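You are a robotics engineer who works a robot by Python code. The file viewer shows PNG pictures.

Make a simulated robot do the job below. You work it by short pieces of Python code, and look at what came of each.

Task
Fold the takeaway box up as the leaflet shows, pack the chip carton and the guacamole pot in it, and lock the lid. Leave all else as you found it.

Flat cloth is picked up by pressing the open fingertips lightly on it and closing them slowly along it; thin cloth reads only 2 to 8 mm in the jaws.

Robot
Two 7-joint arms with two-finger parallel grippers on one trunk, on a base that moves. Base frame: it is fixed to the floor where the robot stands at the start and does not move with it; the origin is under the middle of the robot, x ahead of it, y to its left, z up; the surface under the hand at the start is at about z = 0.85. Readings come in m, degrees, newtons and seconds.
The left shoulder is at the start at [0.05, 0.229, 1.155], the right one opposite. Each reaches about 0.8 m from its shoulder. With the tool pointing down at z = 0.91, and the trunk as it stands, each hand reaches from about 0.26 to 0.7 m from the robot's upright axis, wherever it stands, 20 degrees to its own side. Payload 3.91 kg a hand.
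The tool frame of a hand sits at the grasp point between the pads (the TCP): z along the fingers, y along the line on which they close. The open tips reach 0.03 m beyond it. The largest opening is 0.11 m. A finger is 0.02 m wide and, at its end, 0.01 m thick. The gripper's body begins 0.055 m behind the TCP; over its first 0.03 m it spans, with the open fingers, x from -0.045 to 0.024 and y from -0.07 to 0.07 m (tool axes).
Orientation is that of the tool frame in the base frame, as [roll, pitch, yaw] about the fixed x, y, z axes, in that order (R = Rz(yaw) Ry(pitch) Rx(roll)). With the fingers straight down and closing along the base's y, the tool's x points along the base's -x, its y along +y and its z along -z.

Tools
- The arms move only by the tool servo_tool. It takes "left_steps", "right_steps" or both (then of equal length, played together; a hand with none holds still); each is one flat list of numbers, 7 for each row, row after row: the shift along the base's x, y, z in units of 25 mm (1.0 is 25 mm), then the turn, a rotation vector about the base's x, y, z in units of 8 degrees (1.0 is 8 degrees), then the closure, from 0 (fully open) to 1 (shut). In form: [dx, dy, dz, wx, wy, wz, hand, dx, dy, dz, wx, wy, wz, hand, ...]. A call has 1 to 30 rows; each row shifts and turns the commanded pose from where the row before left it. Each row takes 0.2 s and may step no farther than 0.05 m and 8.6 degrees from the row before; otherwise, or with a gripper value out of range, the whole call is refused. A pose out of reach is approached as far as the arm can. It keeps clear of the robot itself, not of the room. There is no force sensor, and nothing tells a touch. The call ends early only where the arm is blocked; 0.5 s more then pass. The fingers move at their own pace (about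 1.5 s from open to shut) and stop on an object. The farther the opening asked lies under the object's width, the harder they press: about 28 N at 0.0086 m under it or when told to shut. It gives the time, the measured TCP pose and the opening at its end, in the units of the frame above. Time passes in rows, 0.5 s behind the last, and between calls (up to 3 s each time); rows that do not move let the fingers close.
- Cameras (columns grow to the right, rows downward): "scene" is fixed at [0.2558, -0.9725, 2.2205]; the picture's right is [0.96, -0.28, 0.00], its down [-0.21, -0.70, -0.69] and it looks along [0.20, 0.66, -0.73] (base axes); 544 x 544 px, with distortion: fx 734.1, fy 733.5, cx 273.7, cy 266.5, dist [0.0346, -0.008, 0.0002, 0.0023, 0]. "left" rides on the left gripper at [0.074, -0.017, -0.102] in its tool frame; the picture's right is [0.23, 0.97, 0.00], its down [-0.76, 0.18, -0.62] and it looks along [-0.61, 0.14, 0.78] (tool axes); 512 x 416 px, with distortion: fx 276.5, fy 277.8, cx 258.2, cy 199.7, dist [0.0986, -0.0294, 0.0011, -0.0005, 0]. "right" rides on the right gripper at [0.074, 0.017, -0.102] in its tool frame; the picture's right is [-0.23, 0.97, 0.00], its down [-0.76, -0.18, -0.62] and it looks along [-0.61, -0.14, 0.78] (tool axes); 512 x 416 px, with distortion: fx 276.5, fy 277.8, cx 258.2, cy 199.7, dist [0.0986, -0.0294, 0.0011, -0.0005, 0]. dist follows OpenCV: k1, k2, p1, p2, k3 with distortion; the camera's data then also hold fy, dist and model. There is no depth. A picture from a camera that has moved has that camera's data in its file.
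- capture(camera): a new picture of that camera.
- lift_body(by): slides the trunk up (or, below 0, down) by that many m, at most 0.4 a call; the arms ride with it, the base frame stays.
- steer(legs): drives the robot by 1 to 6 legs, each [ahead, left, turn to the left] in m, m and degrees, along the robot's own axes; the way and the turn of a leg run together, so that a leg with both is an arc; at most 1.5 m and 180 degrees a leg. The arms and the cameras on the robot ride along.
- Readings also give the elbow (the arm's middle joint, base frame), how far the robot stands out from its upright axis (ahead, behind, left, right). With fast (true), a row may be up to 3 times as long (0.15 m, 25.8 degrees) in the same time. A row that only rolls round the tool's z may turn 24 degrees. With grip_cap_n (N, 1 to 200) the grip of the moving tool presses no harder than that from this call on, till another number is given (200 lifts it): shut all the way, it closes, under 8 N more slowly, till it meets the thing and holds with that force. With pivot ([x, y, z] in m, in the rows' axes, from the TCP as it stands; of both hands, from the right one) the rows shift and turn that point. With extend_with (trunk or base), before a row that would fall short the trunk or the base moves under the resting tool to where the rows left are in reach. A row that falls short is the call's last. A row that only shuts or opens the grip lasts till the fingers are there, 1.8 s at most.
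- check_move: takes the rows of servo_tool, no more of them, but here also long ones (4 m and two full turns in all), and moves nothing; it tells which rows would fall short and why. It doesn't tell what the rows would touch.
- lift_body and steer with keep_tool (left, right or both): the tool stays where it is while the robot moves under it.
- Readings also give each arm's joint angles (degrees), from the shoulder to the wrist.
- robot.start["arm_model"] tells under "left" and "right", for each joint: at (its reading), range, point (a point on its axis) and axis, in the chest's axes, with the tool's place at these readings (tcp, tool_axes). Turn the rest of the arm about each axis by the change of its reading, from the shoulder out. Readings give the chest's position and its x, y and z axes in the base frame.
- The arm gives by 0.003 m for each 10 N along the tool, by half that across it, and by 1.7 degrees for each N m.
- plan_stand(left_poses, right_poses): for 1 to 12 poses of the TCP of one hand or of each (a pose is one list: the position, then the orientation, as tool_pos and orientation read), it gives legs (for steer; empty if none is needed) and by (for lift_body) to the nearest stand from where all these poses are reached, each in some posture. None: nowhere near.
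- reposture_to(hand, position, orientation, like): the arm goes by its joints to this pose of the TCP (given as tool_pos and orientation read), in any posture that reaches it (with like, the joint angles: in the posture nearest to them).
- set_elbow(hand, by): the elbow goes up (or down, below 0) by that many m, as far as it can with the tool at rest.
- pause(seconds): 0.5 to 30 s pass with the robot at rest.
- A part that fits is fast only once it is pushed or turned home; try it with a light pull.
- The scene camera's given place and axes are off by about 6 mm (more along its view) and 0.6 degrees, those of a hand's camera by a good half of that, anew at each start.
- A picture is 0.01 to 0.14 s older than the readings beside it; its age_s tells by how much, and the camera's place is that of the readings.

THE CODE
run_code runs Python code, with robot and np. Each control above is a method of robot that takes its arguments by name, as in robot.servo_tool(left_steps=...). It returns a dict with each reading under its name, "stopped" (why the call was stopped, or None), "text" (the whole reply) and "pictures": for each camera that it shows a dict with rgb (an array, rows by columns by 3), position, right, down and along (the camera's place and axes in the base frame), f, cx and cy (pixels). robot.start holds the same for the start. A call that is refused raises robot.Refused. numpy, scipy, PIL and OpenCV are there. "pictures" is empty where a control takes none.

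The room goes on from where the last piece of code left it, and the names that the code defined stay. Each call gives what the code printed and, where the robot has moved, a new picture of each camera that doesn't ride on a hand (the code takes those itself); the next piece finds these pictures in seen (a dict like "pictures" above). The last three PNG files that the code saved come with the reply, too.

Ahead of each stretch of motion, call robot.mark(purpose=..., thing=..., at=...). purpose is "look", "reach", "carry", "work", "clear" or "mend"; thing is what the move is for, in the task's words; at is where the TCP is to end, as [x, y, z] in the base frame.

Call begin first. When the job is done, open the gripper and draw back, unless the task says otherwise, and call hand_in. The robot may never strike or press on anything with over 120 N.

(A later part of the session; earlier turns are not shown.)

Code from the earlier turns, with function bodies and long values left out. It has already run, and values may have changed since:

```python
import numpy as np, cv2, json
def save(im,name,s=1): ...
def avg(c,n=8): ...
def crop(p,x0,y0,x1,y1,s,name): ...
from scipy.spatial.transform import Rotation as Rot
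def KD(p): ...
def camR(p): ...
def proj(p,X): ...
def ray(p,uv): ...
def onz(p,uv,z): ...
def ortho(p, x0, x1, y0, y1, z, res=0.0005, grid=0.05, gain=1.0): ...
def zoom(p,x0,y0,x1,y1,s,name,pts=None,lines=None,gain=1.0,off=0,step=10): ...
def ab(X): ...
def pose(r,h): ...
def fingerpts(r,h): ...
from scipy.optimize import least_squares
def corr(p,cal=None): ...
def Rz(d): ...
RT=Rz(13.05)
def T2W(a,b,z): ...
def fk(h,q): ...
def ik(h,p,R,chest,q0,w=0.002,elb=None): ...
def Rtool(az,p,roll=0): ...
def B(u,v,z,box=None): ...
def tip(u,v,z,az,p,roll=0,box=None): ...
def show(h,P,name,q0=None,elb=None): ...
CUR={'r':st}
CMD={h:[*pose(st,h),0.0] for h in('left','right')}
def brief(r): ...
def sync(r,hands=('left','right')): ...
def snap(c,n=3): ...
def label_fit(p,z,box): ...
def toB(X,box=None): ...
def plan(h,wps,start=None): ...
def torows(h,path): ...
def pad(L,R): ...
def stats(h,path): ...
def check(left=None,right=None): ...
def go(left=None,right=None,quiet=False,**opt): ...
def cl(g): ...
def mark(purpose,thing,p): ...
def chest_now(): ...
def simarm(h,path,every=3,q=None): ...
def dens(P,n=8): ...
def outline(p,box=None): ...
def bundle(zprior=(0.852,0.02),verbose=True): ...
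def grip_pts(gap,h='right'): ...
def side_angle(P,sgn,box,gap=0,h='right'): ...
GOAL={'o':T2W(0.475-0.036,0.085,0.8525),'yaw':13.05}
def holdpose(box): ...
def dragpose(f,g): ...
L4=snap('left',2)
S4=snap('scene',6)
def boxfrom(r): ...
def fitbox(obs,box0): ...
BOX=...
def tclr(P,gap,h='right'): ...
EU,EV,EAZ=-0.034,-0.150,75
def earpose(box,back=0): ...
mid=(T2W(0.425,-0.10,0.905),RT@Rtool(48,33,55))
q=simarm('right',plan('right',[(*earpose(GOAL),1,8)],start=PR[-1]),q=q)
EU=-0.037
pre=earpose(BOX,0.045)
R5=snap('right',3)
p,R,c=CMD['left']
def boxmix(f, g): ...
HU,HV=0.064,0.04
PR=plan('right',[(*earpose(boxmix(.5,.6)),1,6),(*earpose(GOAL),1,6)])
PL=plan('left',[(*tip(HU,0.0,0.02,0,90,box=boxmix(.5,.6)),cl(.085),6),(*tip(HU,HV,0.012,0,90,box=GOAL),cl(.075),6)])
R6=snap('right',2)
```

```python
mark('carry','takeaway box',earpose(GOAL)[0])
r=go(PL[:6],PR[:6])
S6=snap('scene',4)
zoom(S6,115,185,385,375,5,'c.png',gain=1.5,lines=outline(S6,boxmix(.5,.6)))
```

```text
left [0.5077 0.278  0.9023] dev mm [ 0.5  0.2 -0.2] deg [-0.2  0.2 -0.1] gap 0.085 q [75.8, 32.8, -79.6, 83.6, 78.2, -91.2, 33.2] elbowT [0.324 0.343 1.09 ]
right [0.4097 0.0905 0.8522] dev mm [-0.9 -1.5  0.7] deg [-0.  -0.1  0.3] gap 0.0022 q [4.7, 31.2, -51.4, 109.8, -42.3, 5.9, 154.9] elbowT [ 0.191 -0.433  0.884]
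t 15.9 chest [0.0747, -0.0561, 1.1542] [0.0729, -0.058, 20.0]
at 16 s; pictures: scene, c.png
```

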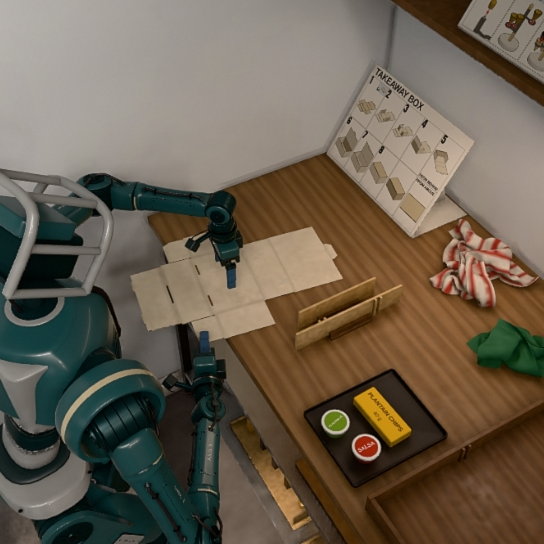

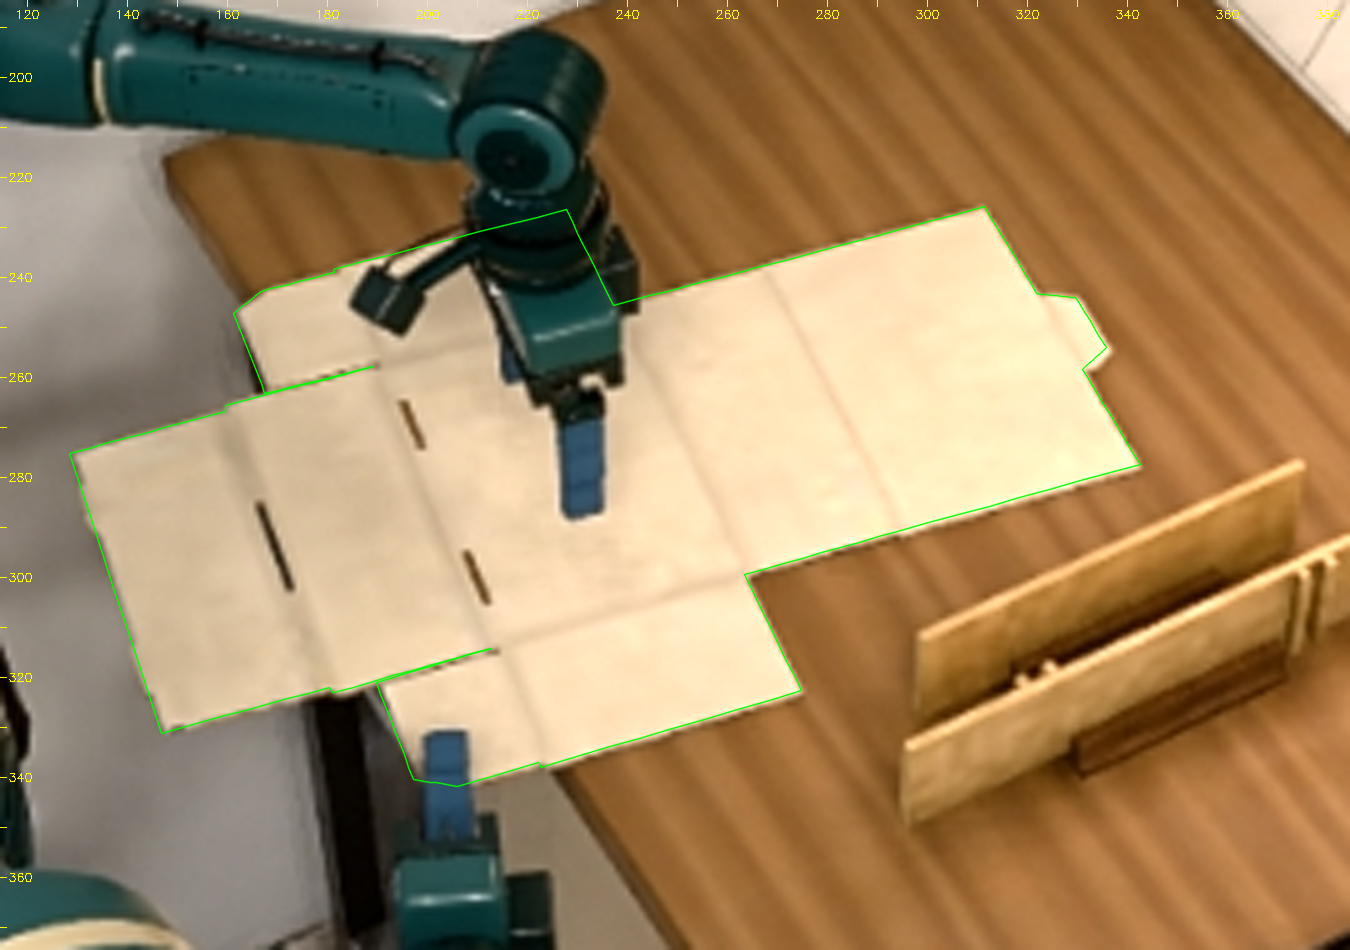

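```python
GOAL={'o':T2W(0.463,0.085,0.8525),'yaw':13.05}
PR=plan('right',[(*earpose(GOAL),1,6)])
PL=plan('left',[(*tip(HU,HV,0.012,0,90,box=GOAL),cl(.075),6),(*tip(HU,HV,-0.003,0,90,box=GOAL),cl(.075),3)])
print([tclr(P,0) for P in PR][-1]); t=check(PL,PR)
mark('carry','takeaway box',earpose(GOAL)[0])
r=go(PL,PR); BOX=dict(GOAL)
S7=snap('scene',6); L7=snap('left',3)
zoom(S7,115,215,385,405,5,'c.png',gain=1.5,lines=outline(S7))
zoom(L7,0,0,512,300,2.5,'a.png',lines=outline(L7),pts=proj(corr(L7),[B(.0073,v,0) for v in(-.0742,-.0382,.0382,.0742)]),step=20)
```

```text
[0.0393, 0.0275]
left (9, np.float64(0.0099), np.float64(2.12))
right (9, np.float64(0.0194), np.float64(1.98))
every row is in reach
left [0.4856 0.2406 0.8819] dev mm [ 0.4 -0.2  2.4] deg [ 0.  -0.1 -0.1] gap 0.0751 q [72.3, 32.5, -80.1, 91.1, 75.2, -90.4, 50.0] elbowT [0.323 0.344 1.073]
right [0.4294 0.0032 0.8515] dev mm [0.7 0.3 0. ] deg [-0.  -0.2  0.1] gap 0.0022 q [1.7, 45.9, -43.3, 110.0, -30.8, 25.7, 151.9] elbowT [ 0.186 -0.501  0.931]
t 18.1 chest [0.0736, -0.0554, 1.1541] [0.0729, -0.058, 20.0]
at 18 s; pictures: scene, c.png, a.png
```

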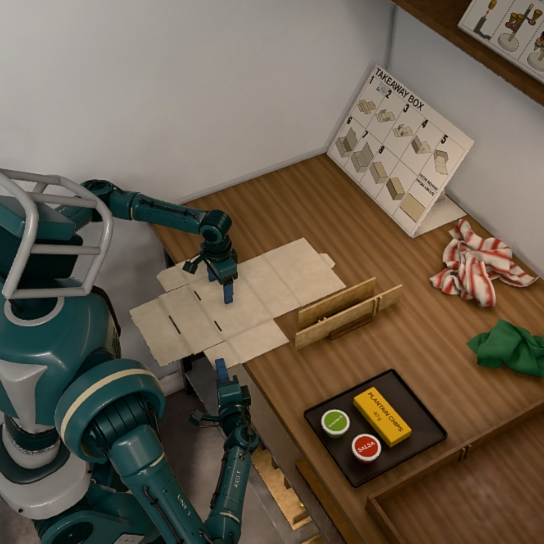

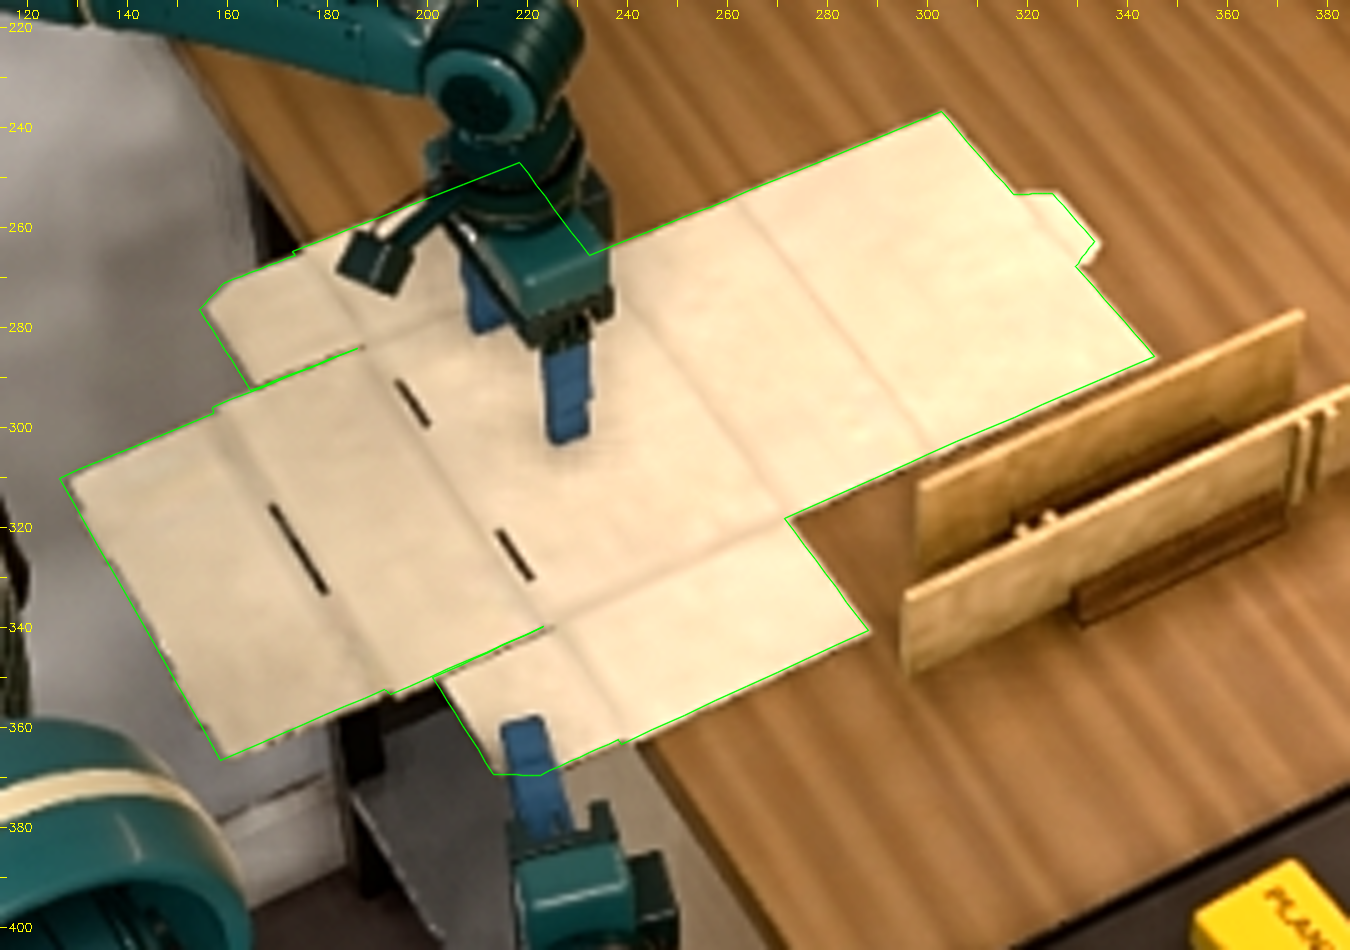

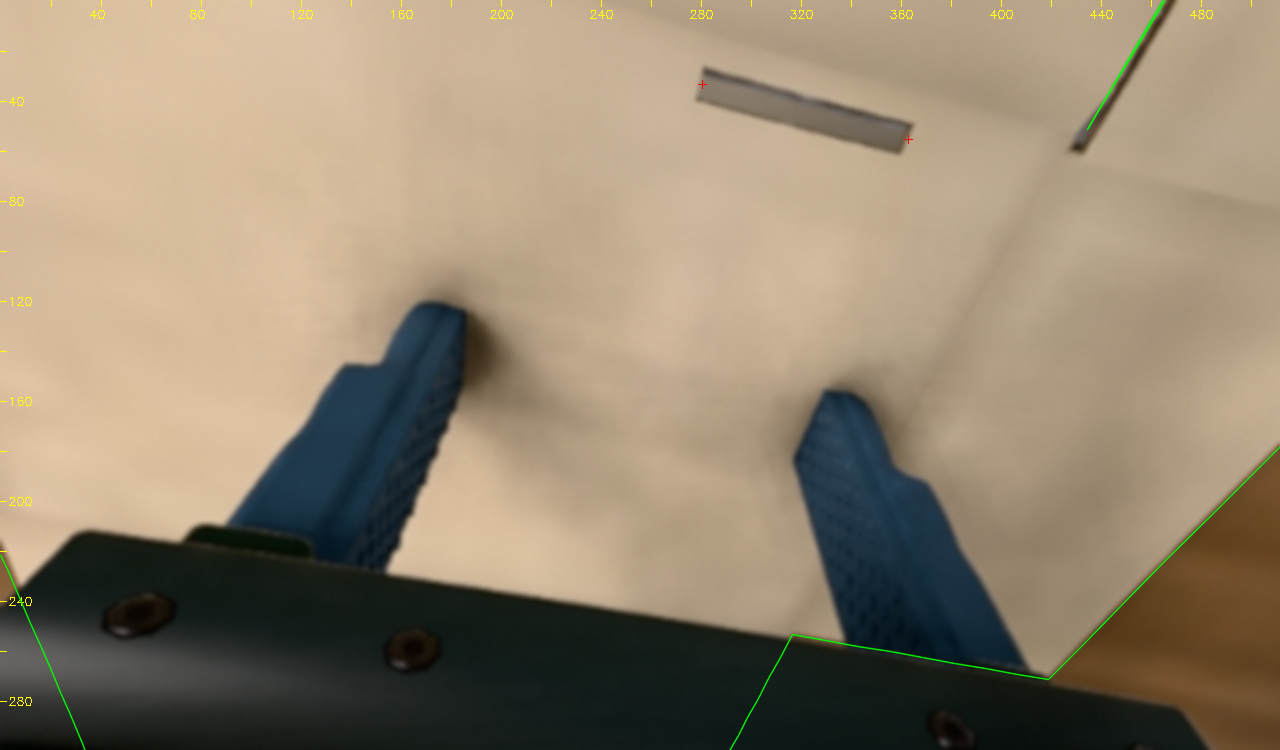

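```python
def Rx(d): return Rot.from_euler('x',d,degrees=True).as_matrix()
def Ry(d): return Rot.from_euler('y',d,degrees=True).as_matrix()
ANG=dict(sR=0,sL=0,eR=0,eL=0,f=0,p1=0,p2=0,b=0,l=0,t=0)
HZ=-0.001
def panels(A=None):
    A={**ANG,**(A or {})}; P={}
    def hinge(T,pt,R):
        R0,t0=T; pt=np.array(pt,float); return (R0@R, R0@(pt-R@pt)+t0)
    I=(np.eye(3),np.zeros(3))
    def put(n,T,pts): P[n]=np.array([T[0]@np.array([u,v,HZ])+T[1] for u,v in pts+[pts[0]]])
    put('base',I,[(0,-.102),(.132,-.102),(.132,.102),(0,.102)])
    for s,n in((-1,'R'),(1,'L')):
        T=hinge(I,(0,s*.102,HZ),Rx(s*A['s'+n])); put('s'+n,T,[(.003,s*.102),(.131,s*.102),(.131,s*.181),(.003,s*.181)])
        T=hinge(T,(.003,0,HZ),Ry(A['e'+n])); put('e'+n,T,[(.003,s*.104),(-.057,s*.104),(-.057,s*.166),(-.038,s*.177),(.003,s*.177)])
    T=hinge(I,(0,0,HZ),Ry(A['f'])); put('f',T,[(0,-.103),(-.078,-.103),(-.078,.103),(0,.103)])
    T=hinge(T,(-.078,0,HZ),Ry(A['p1'])); put('p',T,[(-.078,-.098),(-.085,-.098),(-.085,.098),(-.078,.098)]); put('slot',T,[(-.0795,-.032),(-.0835,-.032),(-.0835,.032),(-.0795,.032)])
    T=hinge(T,(-.085,0,HZ),Ry(A['p2'])); put('i',T,[(-.085,-.097),(-.161,-.097),(-.161,-.072),(-.164,-.071),(-.164,-.041),(-.161,-.04),(-.161,.04),(-.164,.041),(-.164,.071),(-.161,.072),(-.161,.097),(-.085,.097)])
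    T=hinge(I,(.132,0,HZ),Ry(-A['b'])); put('b',T,[(.132,-.101),(.213,-.101),(.213,.101),(.132,.101)])
    T=hinge(T,(.213,0,HZ),Ry(-A['l'])); put('l',T,[(.213,-.103),(.345,-.103),(.345,.103),(.213,.103)])
    T=hinge(T,(.345,0,HZ),Ry(-A['t'])); put('t',T,[(.345,-.03),(.364,-.02),(.364,.02),(.345,.03)])
    return P
def wire(p,A=None,box=None,only=None):
    box=box or BOX; pc=corr(p)
    return [proj(pc,dens(box['o']+X@Rz(box['yaw']).T)) for n,X in panels(A).items() if only is None or n in only]
def sidepose(s,phi,psi,gap,u,rr,az=75):
    # s=-1 right side/hand, +1 left; outer finger's pad tip lies on the wall's outer face at radius rr
    Rl=Rx(s*psi)@Rtool(-s*az,0,-s*90)
    c=np.array([u,s*.102,HZ])+Rx(s*phi)@np.array([0,s*rr,-0.001])
    up=Rx(s*psi)@np.array([0,0,1.])
    return B(*(c+up*gap/2-0.03*Rl[:,2])),Rz(BOX['yaw'])@Rl,cl(gap)
print(sidepose(-1,0,0,0.002,-0.037,0.048)[0],CMD['right'][0])
def sidepath(s,phiend,start=None):
    h='right' if s<0 else 'left'
    return plan(h,[(*sidepose(s,20,18,0.007,-0.035,0.048),3),(*sidepose(s,45,35,0.025,-0.02,0.05),4),(*sidepose(s,75,43,0.055,0.012,0.054),4),(*sidepose(s,phiend,45,0.06,0.025,0.056),5)],start=start)
PR=sidepath(-1,112)
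print([tclr(P,0.11*(1-P[2])) for P in PR]); check(right=PR); simarm('right',PR)
```

```text
[0.4287 0.0029 0.8515] [0.4287 0.0029 0.8515]
[[0.0389, 0.0271], [0.0383, 0.0264], [0.0382, 0.0255], [0.0379, 0.0235], [0.037, 0.0245], [0.0365, 0.0329], [0.0369, 0.0436], [0.0382, 0.0556], [0.0413, 0.0672], [0.0443, 0.0762], [0.0452, 0.0805], [0.0448, 0.0816], [0.0446, 0.0824], [0.0446, 0.0828], [0.0447, 0.0831], [0.0447, 0.0833]]
right (16, np.float64(0.0163), np.float64(6.9))
every row is in reach
2 [ 46.  61. -88. 124. -30.  -2. 166.] err 0.000 0.0 elb [ 0.29  -0.535  1.036] wr [ 0.371 -0.263  0.936]
5 [  89.   52. -124.  130.   -4.  -17.  159.] err 0.000 0.0 elb [ 0.368 -0.499  1.139] wr [ 0.381 -0.232  1.001]
8 [ 108.   39. -133.  128.   13.  -20.  159.] err 0.000 0.0 elb [ 0.4   -0.444  1.217] wr [ 0.403 -0.194  1.05 ]
11 [ 114.   29. -135.  123.   21.  -18.  161.] err 0.000 0.0 elb [ 0.412 -0.396  1.255] wr [ 0.422 -0.158  1.071]
14 [ 115.   23. -134.  119.   25.  -17.  163.] err 0.000 0.0 elb [ 0.418 -0.363  1.264] wr [ 0.43  -0.13   1.075]
15 [ 115.   22. -134.  118.   25.  -17.  163.] err 0.000 0.0 elb [ 0.419 -0.358  1.266] wr [ 0.431 -0.126  1.075]
at 18 s; pictures: scene
```

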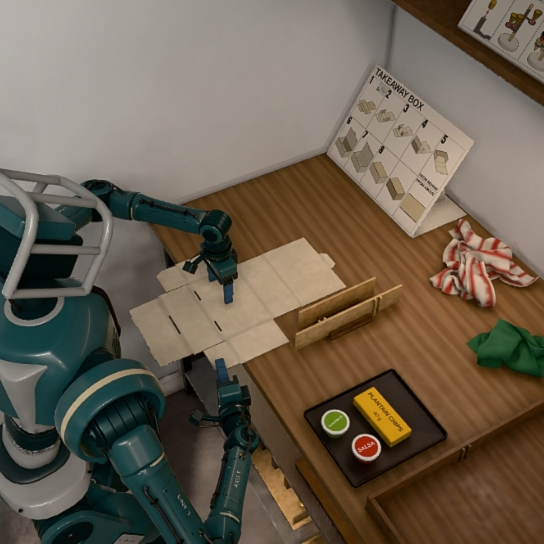

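```python
mark('work','takeaway box: right side wall',PR[-1][0])
r=go(right=PR[:7])
def views(A=None,cams=('scene','left','right'),only=None,sbox=(135,215,365,395)):
    out={}
    for c in cams:
        p=snap(c,5 if c=='scene' else 3); out[c]=p
        if c=='scene': zoom(p,*sbox,5,'v_s.png',gain=1.4,lines=wire(p,A,only=only))
        else: zoom(p,0,0,512,330,2.4,'v_%s.png'%c[0],lines=wire(p,A,only=only),step=20)
    return out
V=views(dict(sR=45),('scene','right'),only=('sR','eR','base'))
```

```text
left [0.4864 0.2421 0.8817] dev mm [1.2 1.3 2.2] deg [-0.1 -0.2  0.1] gap 0.0751 q [72.3, 32.6, -80.0, 90.9, 75.1, -90.2, 50.2] elbowT [0.321 0.344 1.074]
right [0.4402 0.028  0.9116] dev mm [ 0.5 -2.4 -1.4] deg [-0.2  0.2  0.1] gap 0.026 q [94.0, 49.0, -126.1, 130.0, 7.4, -18.7, 152.1] elbowT [ 0.379 -0.488  1.157]
t 20.4 chest [0.0738, -0.0555, 1.1543] [0.073, -0.058, 20.0]
at 20 s; pictures: scene, v_s.png, v_r.png
```

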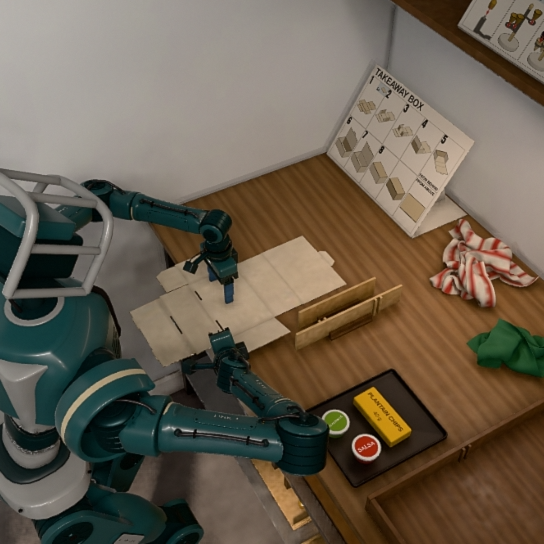

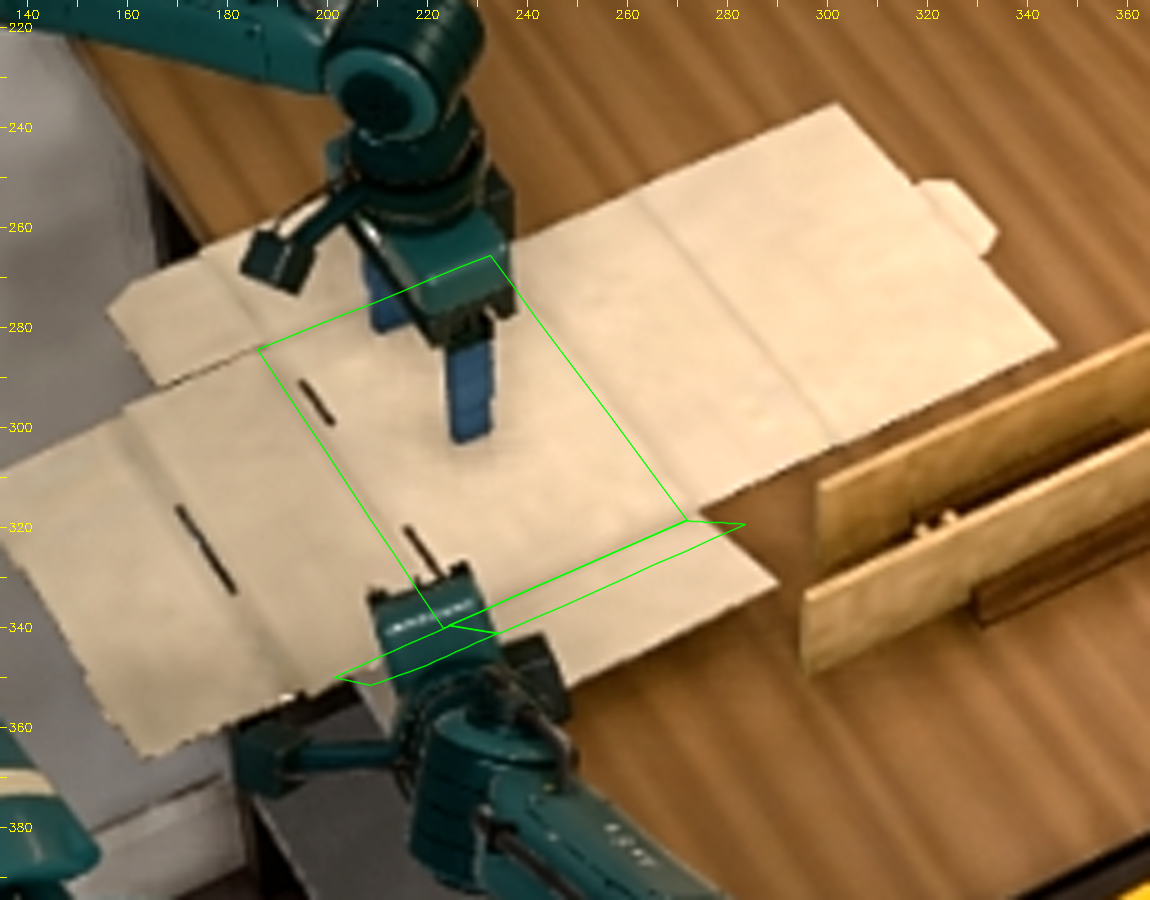

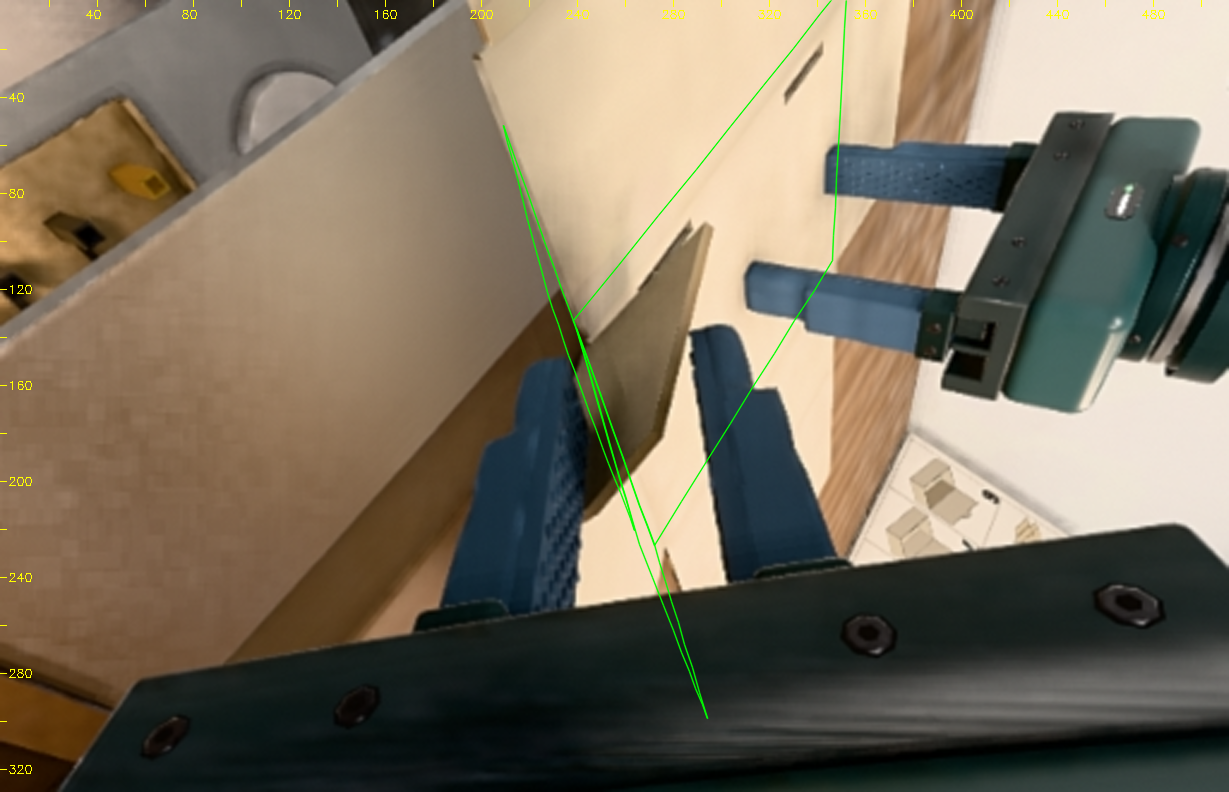

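```python
V['left']=snap('left',3)
zoom(V['right'],160,0,380,270,5,'a.png',gain=1.1)
zoom(V['left'],0,0,512,330,2.4,'b.png',step=20)
zoom(V['scene'],115,215,385,405,5,'c.png',gain=1.5)
```

```text
at 20 s; pictures: a.png, b.png, c.png
```

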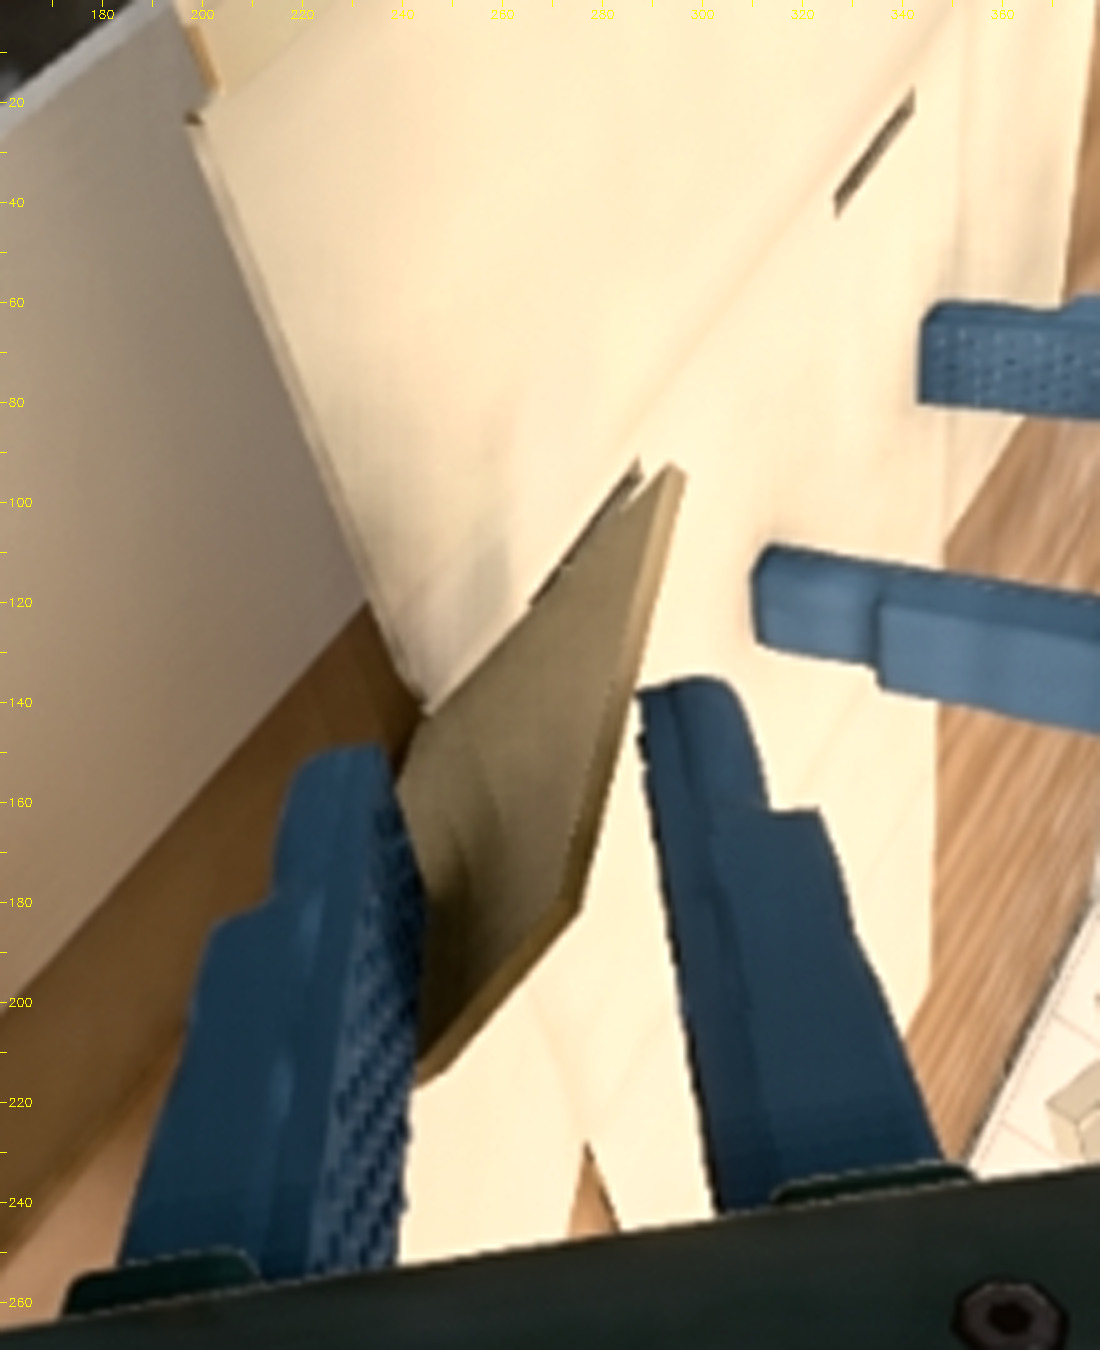

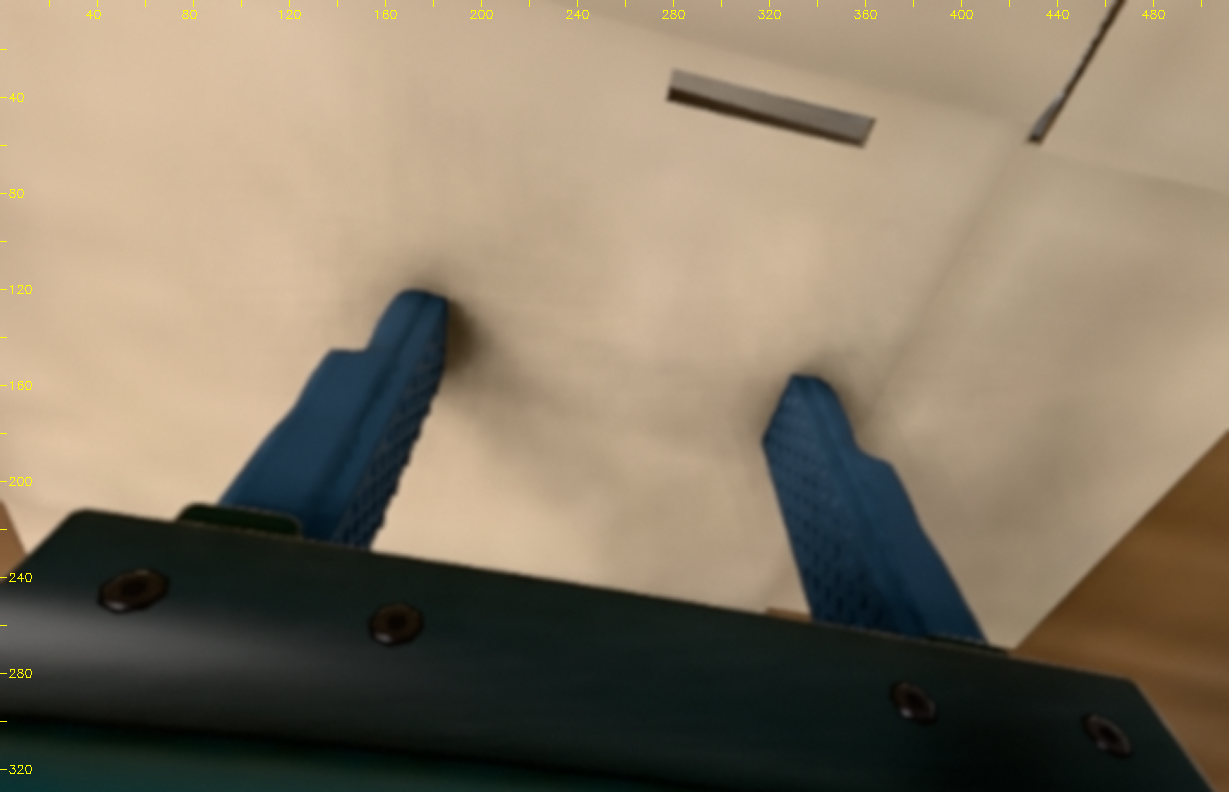

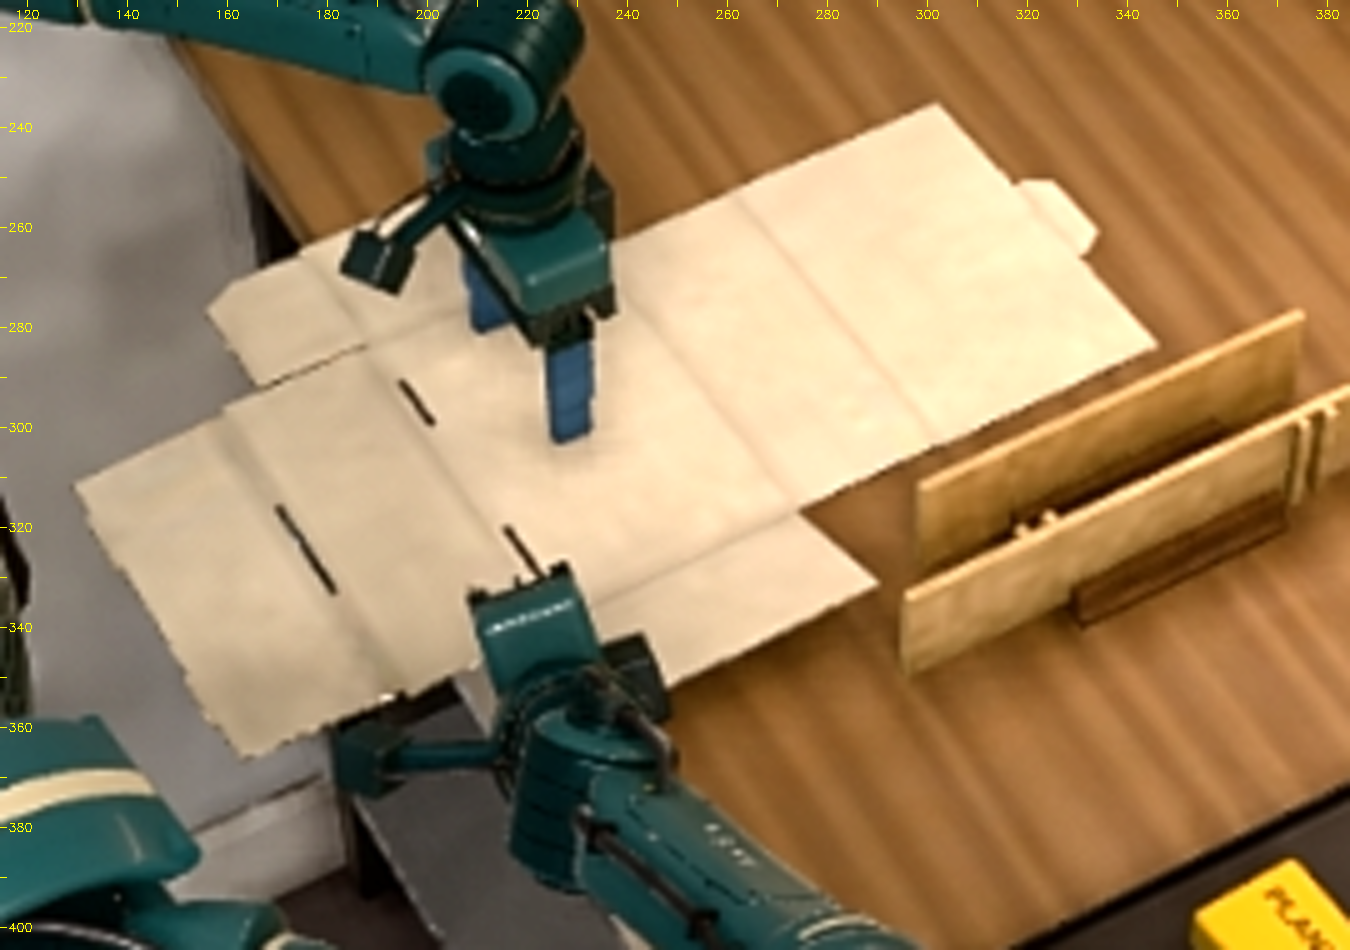

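```python
def ppt(n,u,v,A,w=0.0):
    """point (u,v) of the flat blank on panel n, w above the mid plane, in box axes"""
    A={**ANG,**A}
    def hinge(T,pt,R):
        R0,t0=T; pt=np.array(pt,float); return (R0@R, R0@(pt-R@pt)+t0)
    T=(np.eye(3),np.zeros(3))
    if n[0] in 'se' and n[1:] in('R','L'):
        s=-1 if n[1]=='R' else 1; T=hinge(T,(0,s*.102,HZ),Rx(s*A['s'+n[1]]))
        if n[0]=='e': T=hinge(T,(.003,0,HZ),Ry(A[n]))
    elif n in('f','p','i'):
        T=hinge(T,(0,0,HZ),Ry(A['f']))
        if n!='f': T=hinge(T,(-.078,0,HZ),Ry(A['p1']))
        if n=='i': T=hinge(T,(-.085,0,HZ),Ry(A['p2']))
    elif n in('b','l','t'):
        T=hinge(T,(.132,0,HZ),Ry(-A['b']))
        if n!='b': T=hinge(T,(.213,0,HZ),Ry(-A['l']))
        if n=='t': T=hinge(T,(.345,0,HZ),Ry(-A['t']))
    return T[0]@np.array([u,v,HZ+w])+T[1]
def fit(obs,free,fitpose=True,update=True,A0=None):
    global BOX
    A0={**ANG,**(A0 or {})}
    def un(x):
        b={'o':np.array([x[0],x[1],BOX['o'][2]]),'yaw':x[2]} if fitpose else BOX
        return b,{**A0,**dict(zip(free,x[3:]))}
    x0=np.r_[BOX['o'][:2],BOX['yaw'],[A0[k] for k in free]]
    def f(x):
        b,A=un(x)
        return np.concatenate([(proj(corr(p),B(*ppt(n,u,v,A,w),box=b))[0]-uv)*(1 if p['name']=='scene' else .5) for p,n,u,v,w,uv in obs]+[(x[:3]-x0[:3])*[10,10,.05],(x[3:]-x0[3:])*.002])
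    s=least_squares(f,x0,x_scale=[.001,.001,.3]+[1]*len(free)); b,A=un(s.x)
    print('resid',s.fun[:2*len(obs)].round(1)); print('box T',(RT.T@b['o']).round(4),'yaw',round(b['yaw']-13.05,2),{k:round(float(A[k]),1) for k in free})
    if update: BOX=b; ANG.update(A)
    return b,A
Rv,Sv,Lv=V['right'],V['scene'],V['left']
fit([(Rv,'base',.0073,.0562,.001,(334.5,30)),(Rv,'base',.0073,-.0562,.001,(276.5,106)),(Rv,'f',-.078,-.103,0,(198,23.5)),(Rv,'eR',-.057,-.104,0,(294.5,93)),(Rv,'eR',-.057,-.166,0,(274,181)),(Rv,'eR',-.038,-.177,0,(247,213.5)),
(Sv,'sR',.131,-.181,0,(290.3,331)),(Sv,'l',.345,-.103,0,(346.3,283.8)),(Sv,'l',.345,.103,0,(302,235)),(Sv,'base',.0073,-.0562,.001,(219.5,325)),(Sv,'base',.0073,.0562,.001,(198,295)),(Sv,'i',-.161,.097,0,(129.5,311.5)),(Sv,'i',-.161,-.097,0,(164,366.3)),(Lv,'base',.0073,.0562,.001,(320.3,44.3))],['sR','eR','f','p1'],A0=dict(sR=20,eR=60))
def fingerB(h,r=None):
    r=r or CUR['r']; return toB(fingerpts(r,h))
print(fingerB('right').round(4))
zoom(Rv,160,0,380,270,5,'a.png',gain=1.1,lines=wire(Rv))
```

```text
resid [-0.7 -0.1 -1.1  1.3  0.1  0.2 -0.1 -0.1  0.1 -0.1 -0.1  0.4 -0.2  0.   0.3 -0.4  0.3 -0.1 -0.2 -0.2 -0.2 -0.4 -1.  -0.1 -1.4  0.8  0.6  0.3]
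box T [0.4674 0.0842 0.8525] yaw 1.23 {'sR': 19.2, 'eR': 47.8, 'f': 2.2, 'p1': -5.3}
[[-0.0181 -0.1419  0.0332]
 [-0.0182 -0.1476  0.025 ]
 [-0.0373 -0.1372  0.0303]
 [-0.0375 -0.143   0.0221]
 [-0.0177 -0.1269  0.0544]
 [-0.0175 -0.1211  0.0626]
 [-0.0369 -0.1223  0.0516]
 [-0.0367 -0.1165  0.0597]]
at 20 s; pictures: a.png
```

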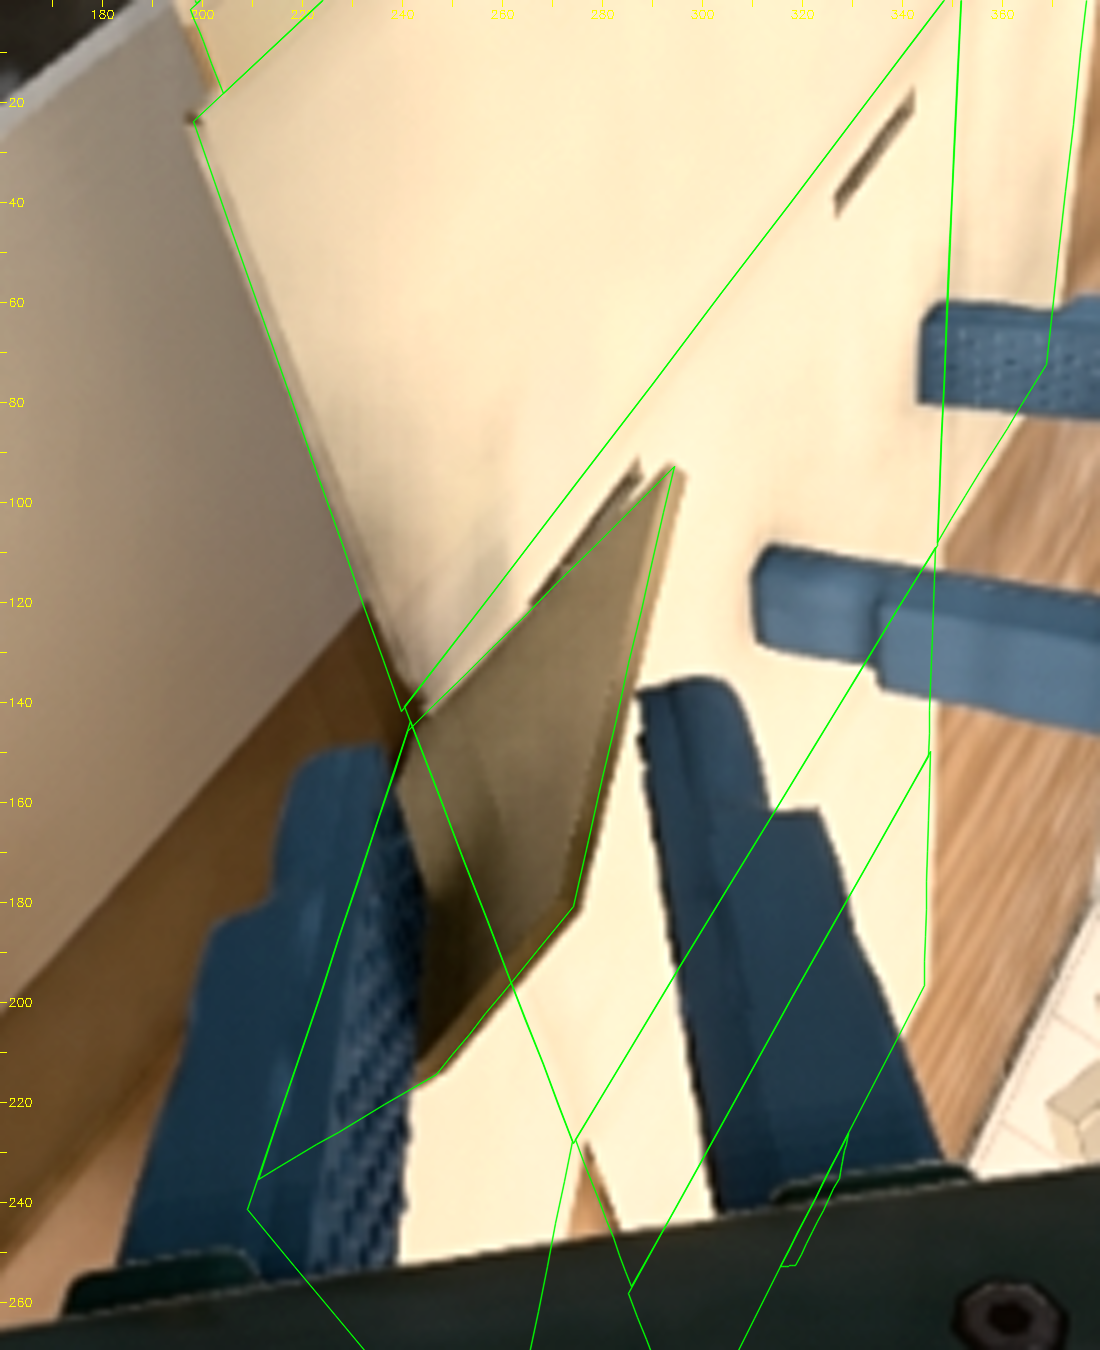

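```python
def pinchpose(s,phi,gap=0.0,u=-0.022,rr=0.048,az=45,back=0.0):
    Rl=Rx(s*phi)@Rtool(-s*az,0,-s*90)
    c=np.array([u,s*.102,HZ])+Rx(s*phi)@np.array([0,s*rr,0])
    return B(*(c-(0.03+back)*Rl[:,2])),Rz(BOX['yaw'])@Rl,cl(gap)
P1=plan('right',[(*pinchpose(-1,35,0.02),4),(*pinchpose(-1,35,0),2)])
P2=[pinchpose(-1,a) for a in np.r_[39,45,np.arange(52,102,7),106,110]]
check(right=P1+P2); simarm('right',P1+P2); print([tclr(P,0.11*(1-P[2])) for P in P1])
```

```text
right (18, np.float64(0.0085), np.float64(9.78))
every row is in reach
2 [  72.   45. -118.  136.  -19.  -59.  160.] err 0.000 0.0 elb [ 0.378 -0.47   1.072] wr [ 0.306 -0.194  0.976]
5 [  69.   43. -118.  136.  -23.  -65.  160.] err 0.000 0.0 elb [ 0.379 -0.462  1.06 ] wr [ 0.296 -0.188  0.968]
8 [  77.   33. -115.  138.    1.  -79.  146.] err 0.000 0.0 elb [ 0.416 -0.412  1.087] wr [ 0.295 -0.147  1.012]
11 [  84.   18. -110.  132.   25.  -94.  134.] err 0.000 0.0 elb [ 0.442 -0.333  1.115] wr [ 0.293 -0.081  1.046]
14 [  86.    4. -108.  120.   42. -105.  122.] err 0.000 0.0 elb [ 0.444 -0.255  1.129] wr [ 0.292 -0.007  1.055]
17 [  87.   -6. -109.  108.   51. -112.  113.] err 0.000 0.0 elb [ 0.433 -0.201  1.131] wr [0.291 0.048 1.043]
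[[0.0335, 0.0437], [0.029, 0.0473], [0.026, 0.0539], [0.0253, 0.0575], [0.0282, 0.0575], [0.0314, 0.0575]]
at 20 s; pictures: scene
```

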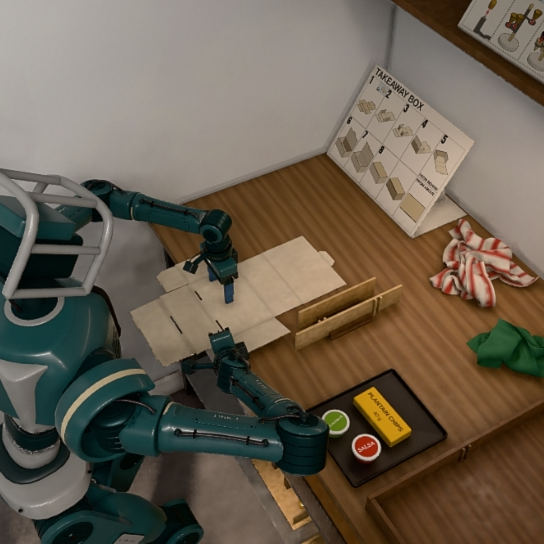

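```python
AZ=52
P1=plan('right',[(*pinchpose(-1,35,0.02,az=AZ),4),(*pinchpose(-1,35,0,az=AZ),2)])
P2=[pinchpose(-1,a,az=AZ) for a in np.r_[39,45,np.arange(52,102,7),106,110]]
t=check(right=P1+P2)
if 'every row' in t:
    mark('mend','takeaway box: right side wall',P1[-1][0])
    r=go(right=P1+[P1[-1]])
    V=views(dict(sR=35,eR=0),('scene','right'),only=('sR','eR','base'))
```

```text
right (18, np.float64(0.0087), np.float64(7.41))
every row is in reach
left [0.4875 0.241  0.8826] dev mm [2.3 0.2 3.1] deg [-0.2 -0.4  0. ] gap 0.0751 q [72.4, 32.6, -79.8, 91.1, 75.3, -90.3, 50.1] elbowT [0.321 0.345 1.073]
right [0.437  0.0218 0.8915] dev mm [ 0.2 -0.1 -1.1] deg [ 0.   0.4 -0. ] gap 0.0054 q [67.4, 49.1, -111.3, 135.8, -15.4, -51.7, 153.8] elbowT [ 0.36  -0.485  1.066]
t 27.2 chest [0.0736, -0.0549, 1.1528] [0.0729, -0.058, 20.0]
at 27 s; pictures: scene, v_s.png, v_r.png
```

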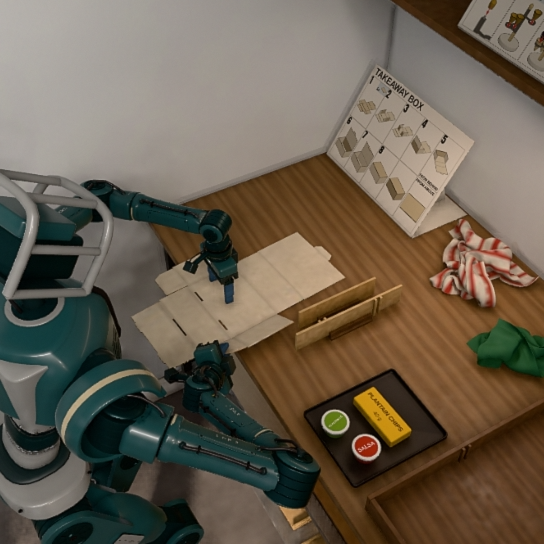

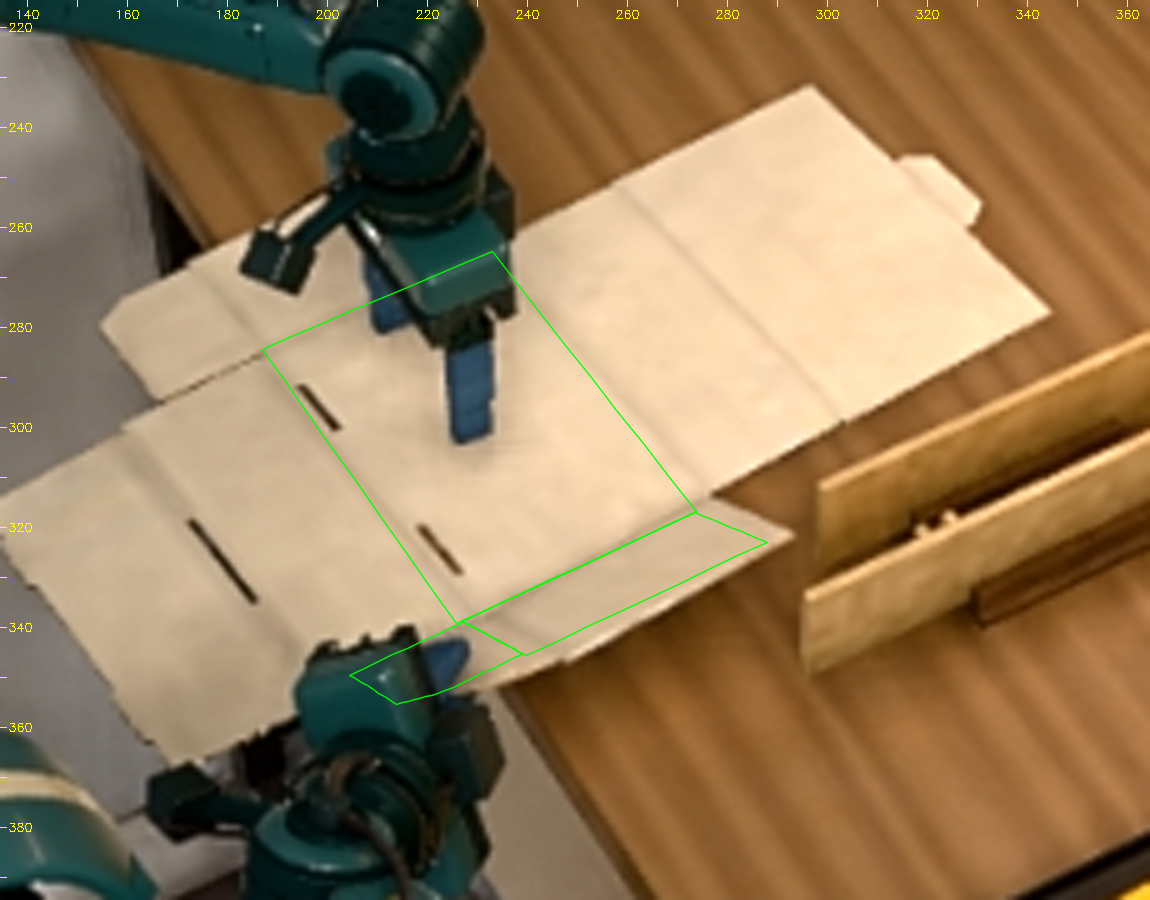

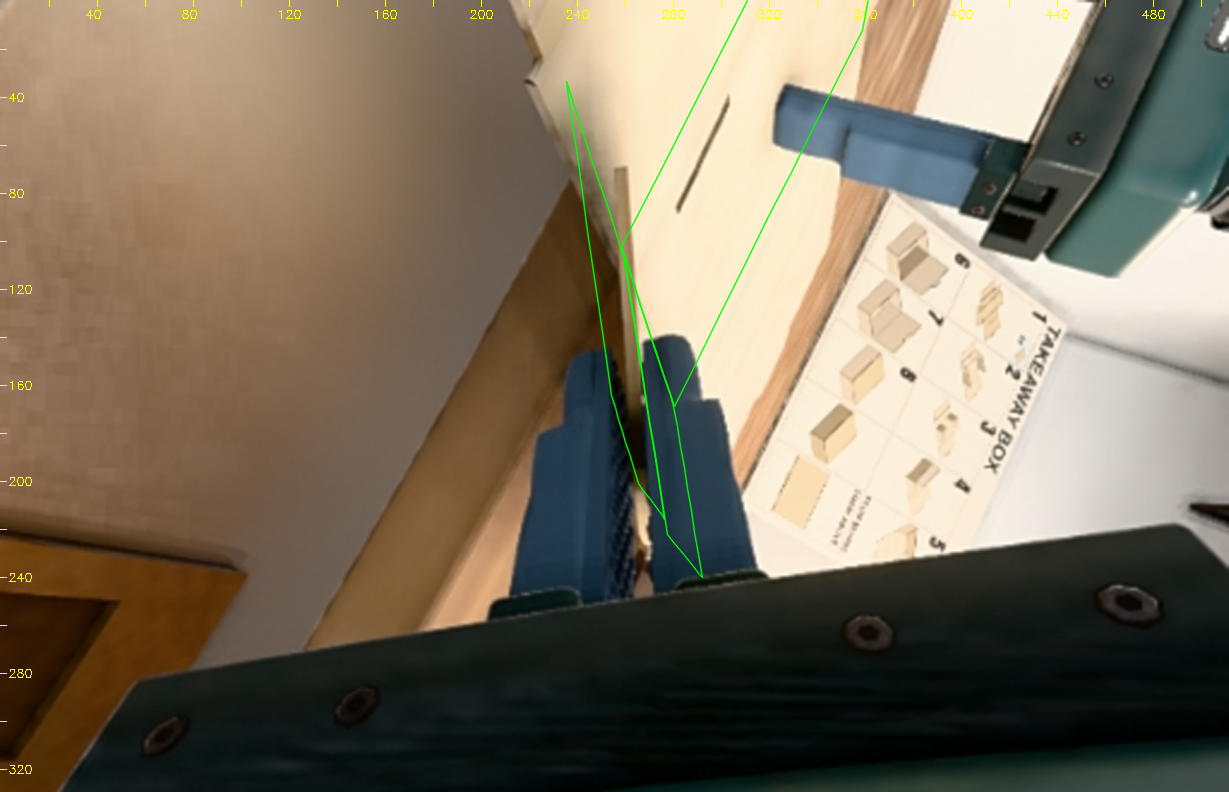

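```python
V['left']=snap('left',3)
zoom(V['right'],190,0,380,270,5,'a.png',gain=1.0)
zoom(V['left'],0,0,512,330,2.4,'b.png',step=20)
zoom(V['scene'],115,215,385,405,5,'c.png',gain=1.5)
```

```text
at 27 s; pictures: a.png, b.png, c.png
```

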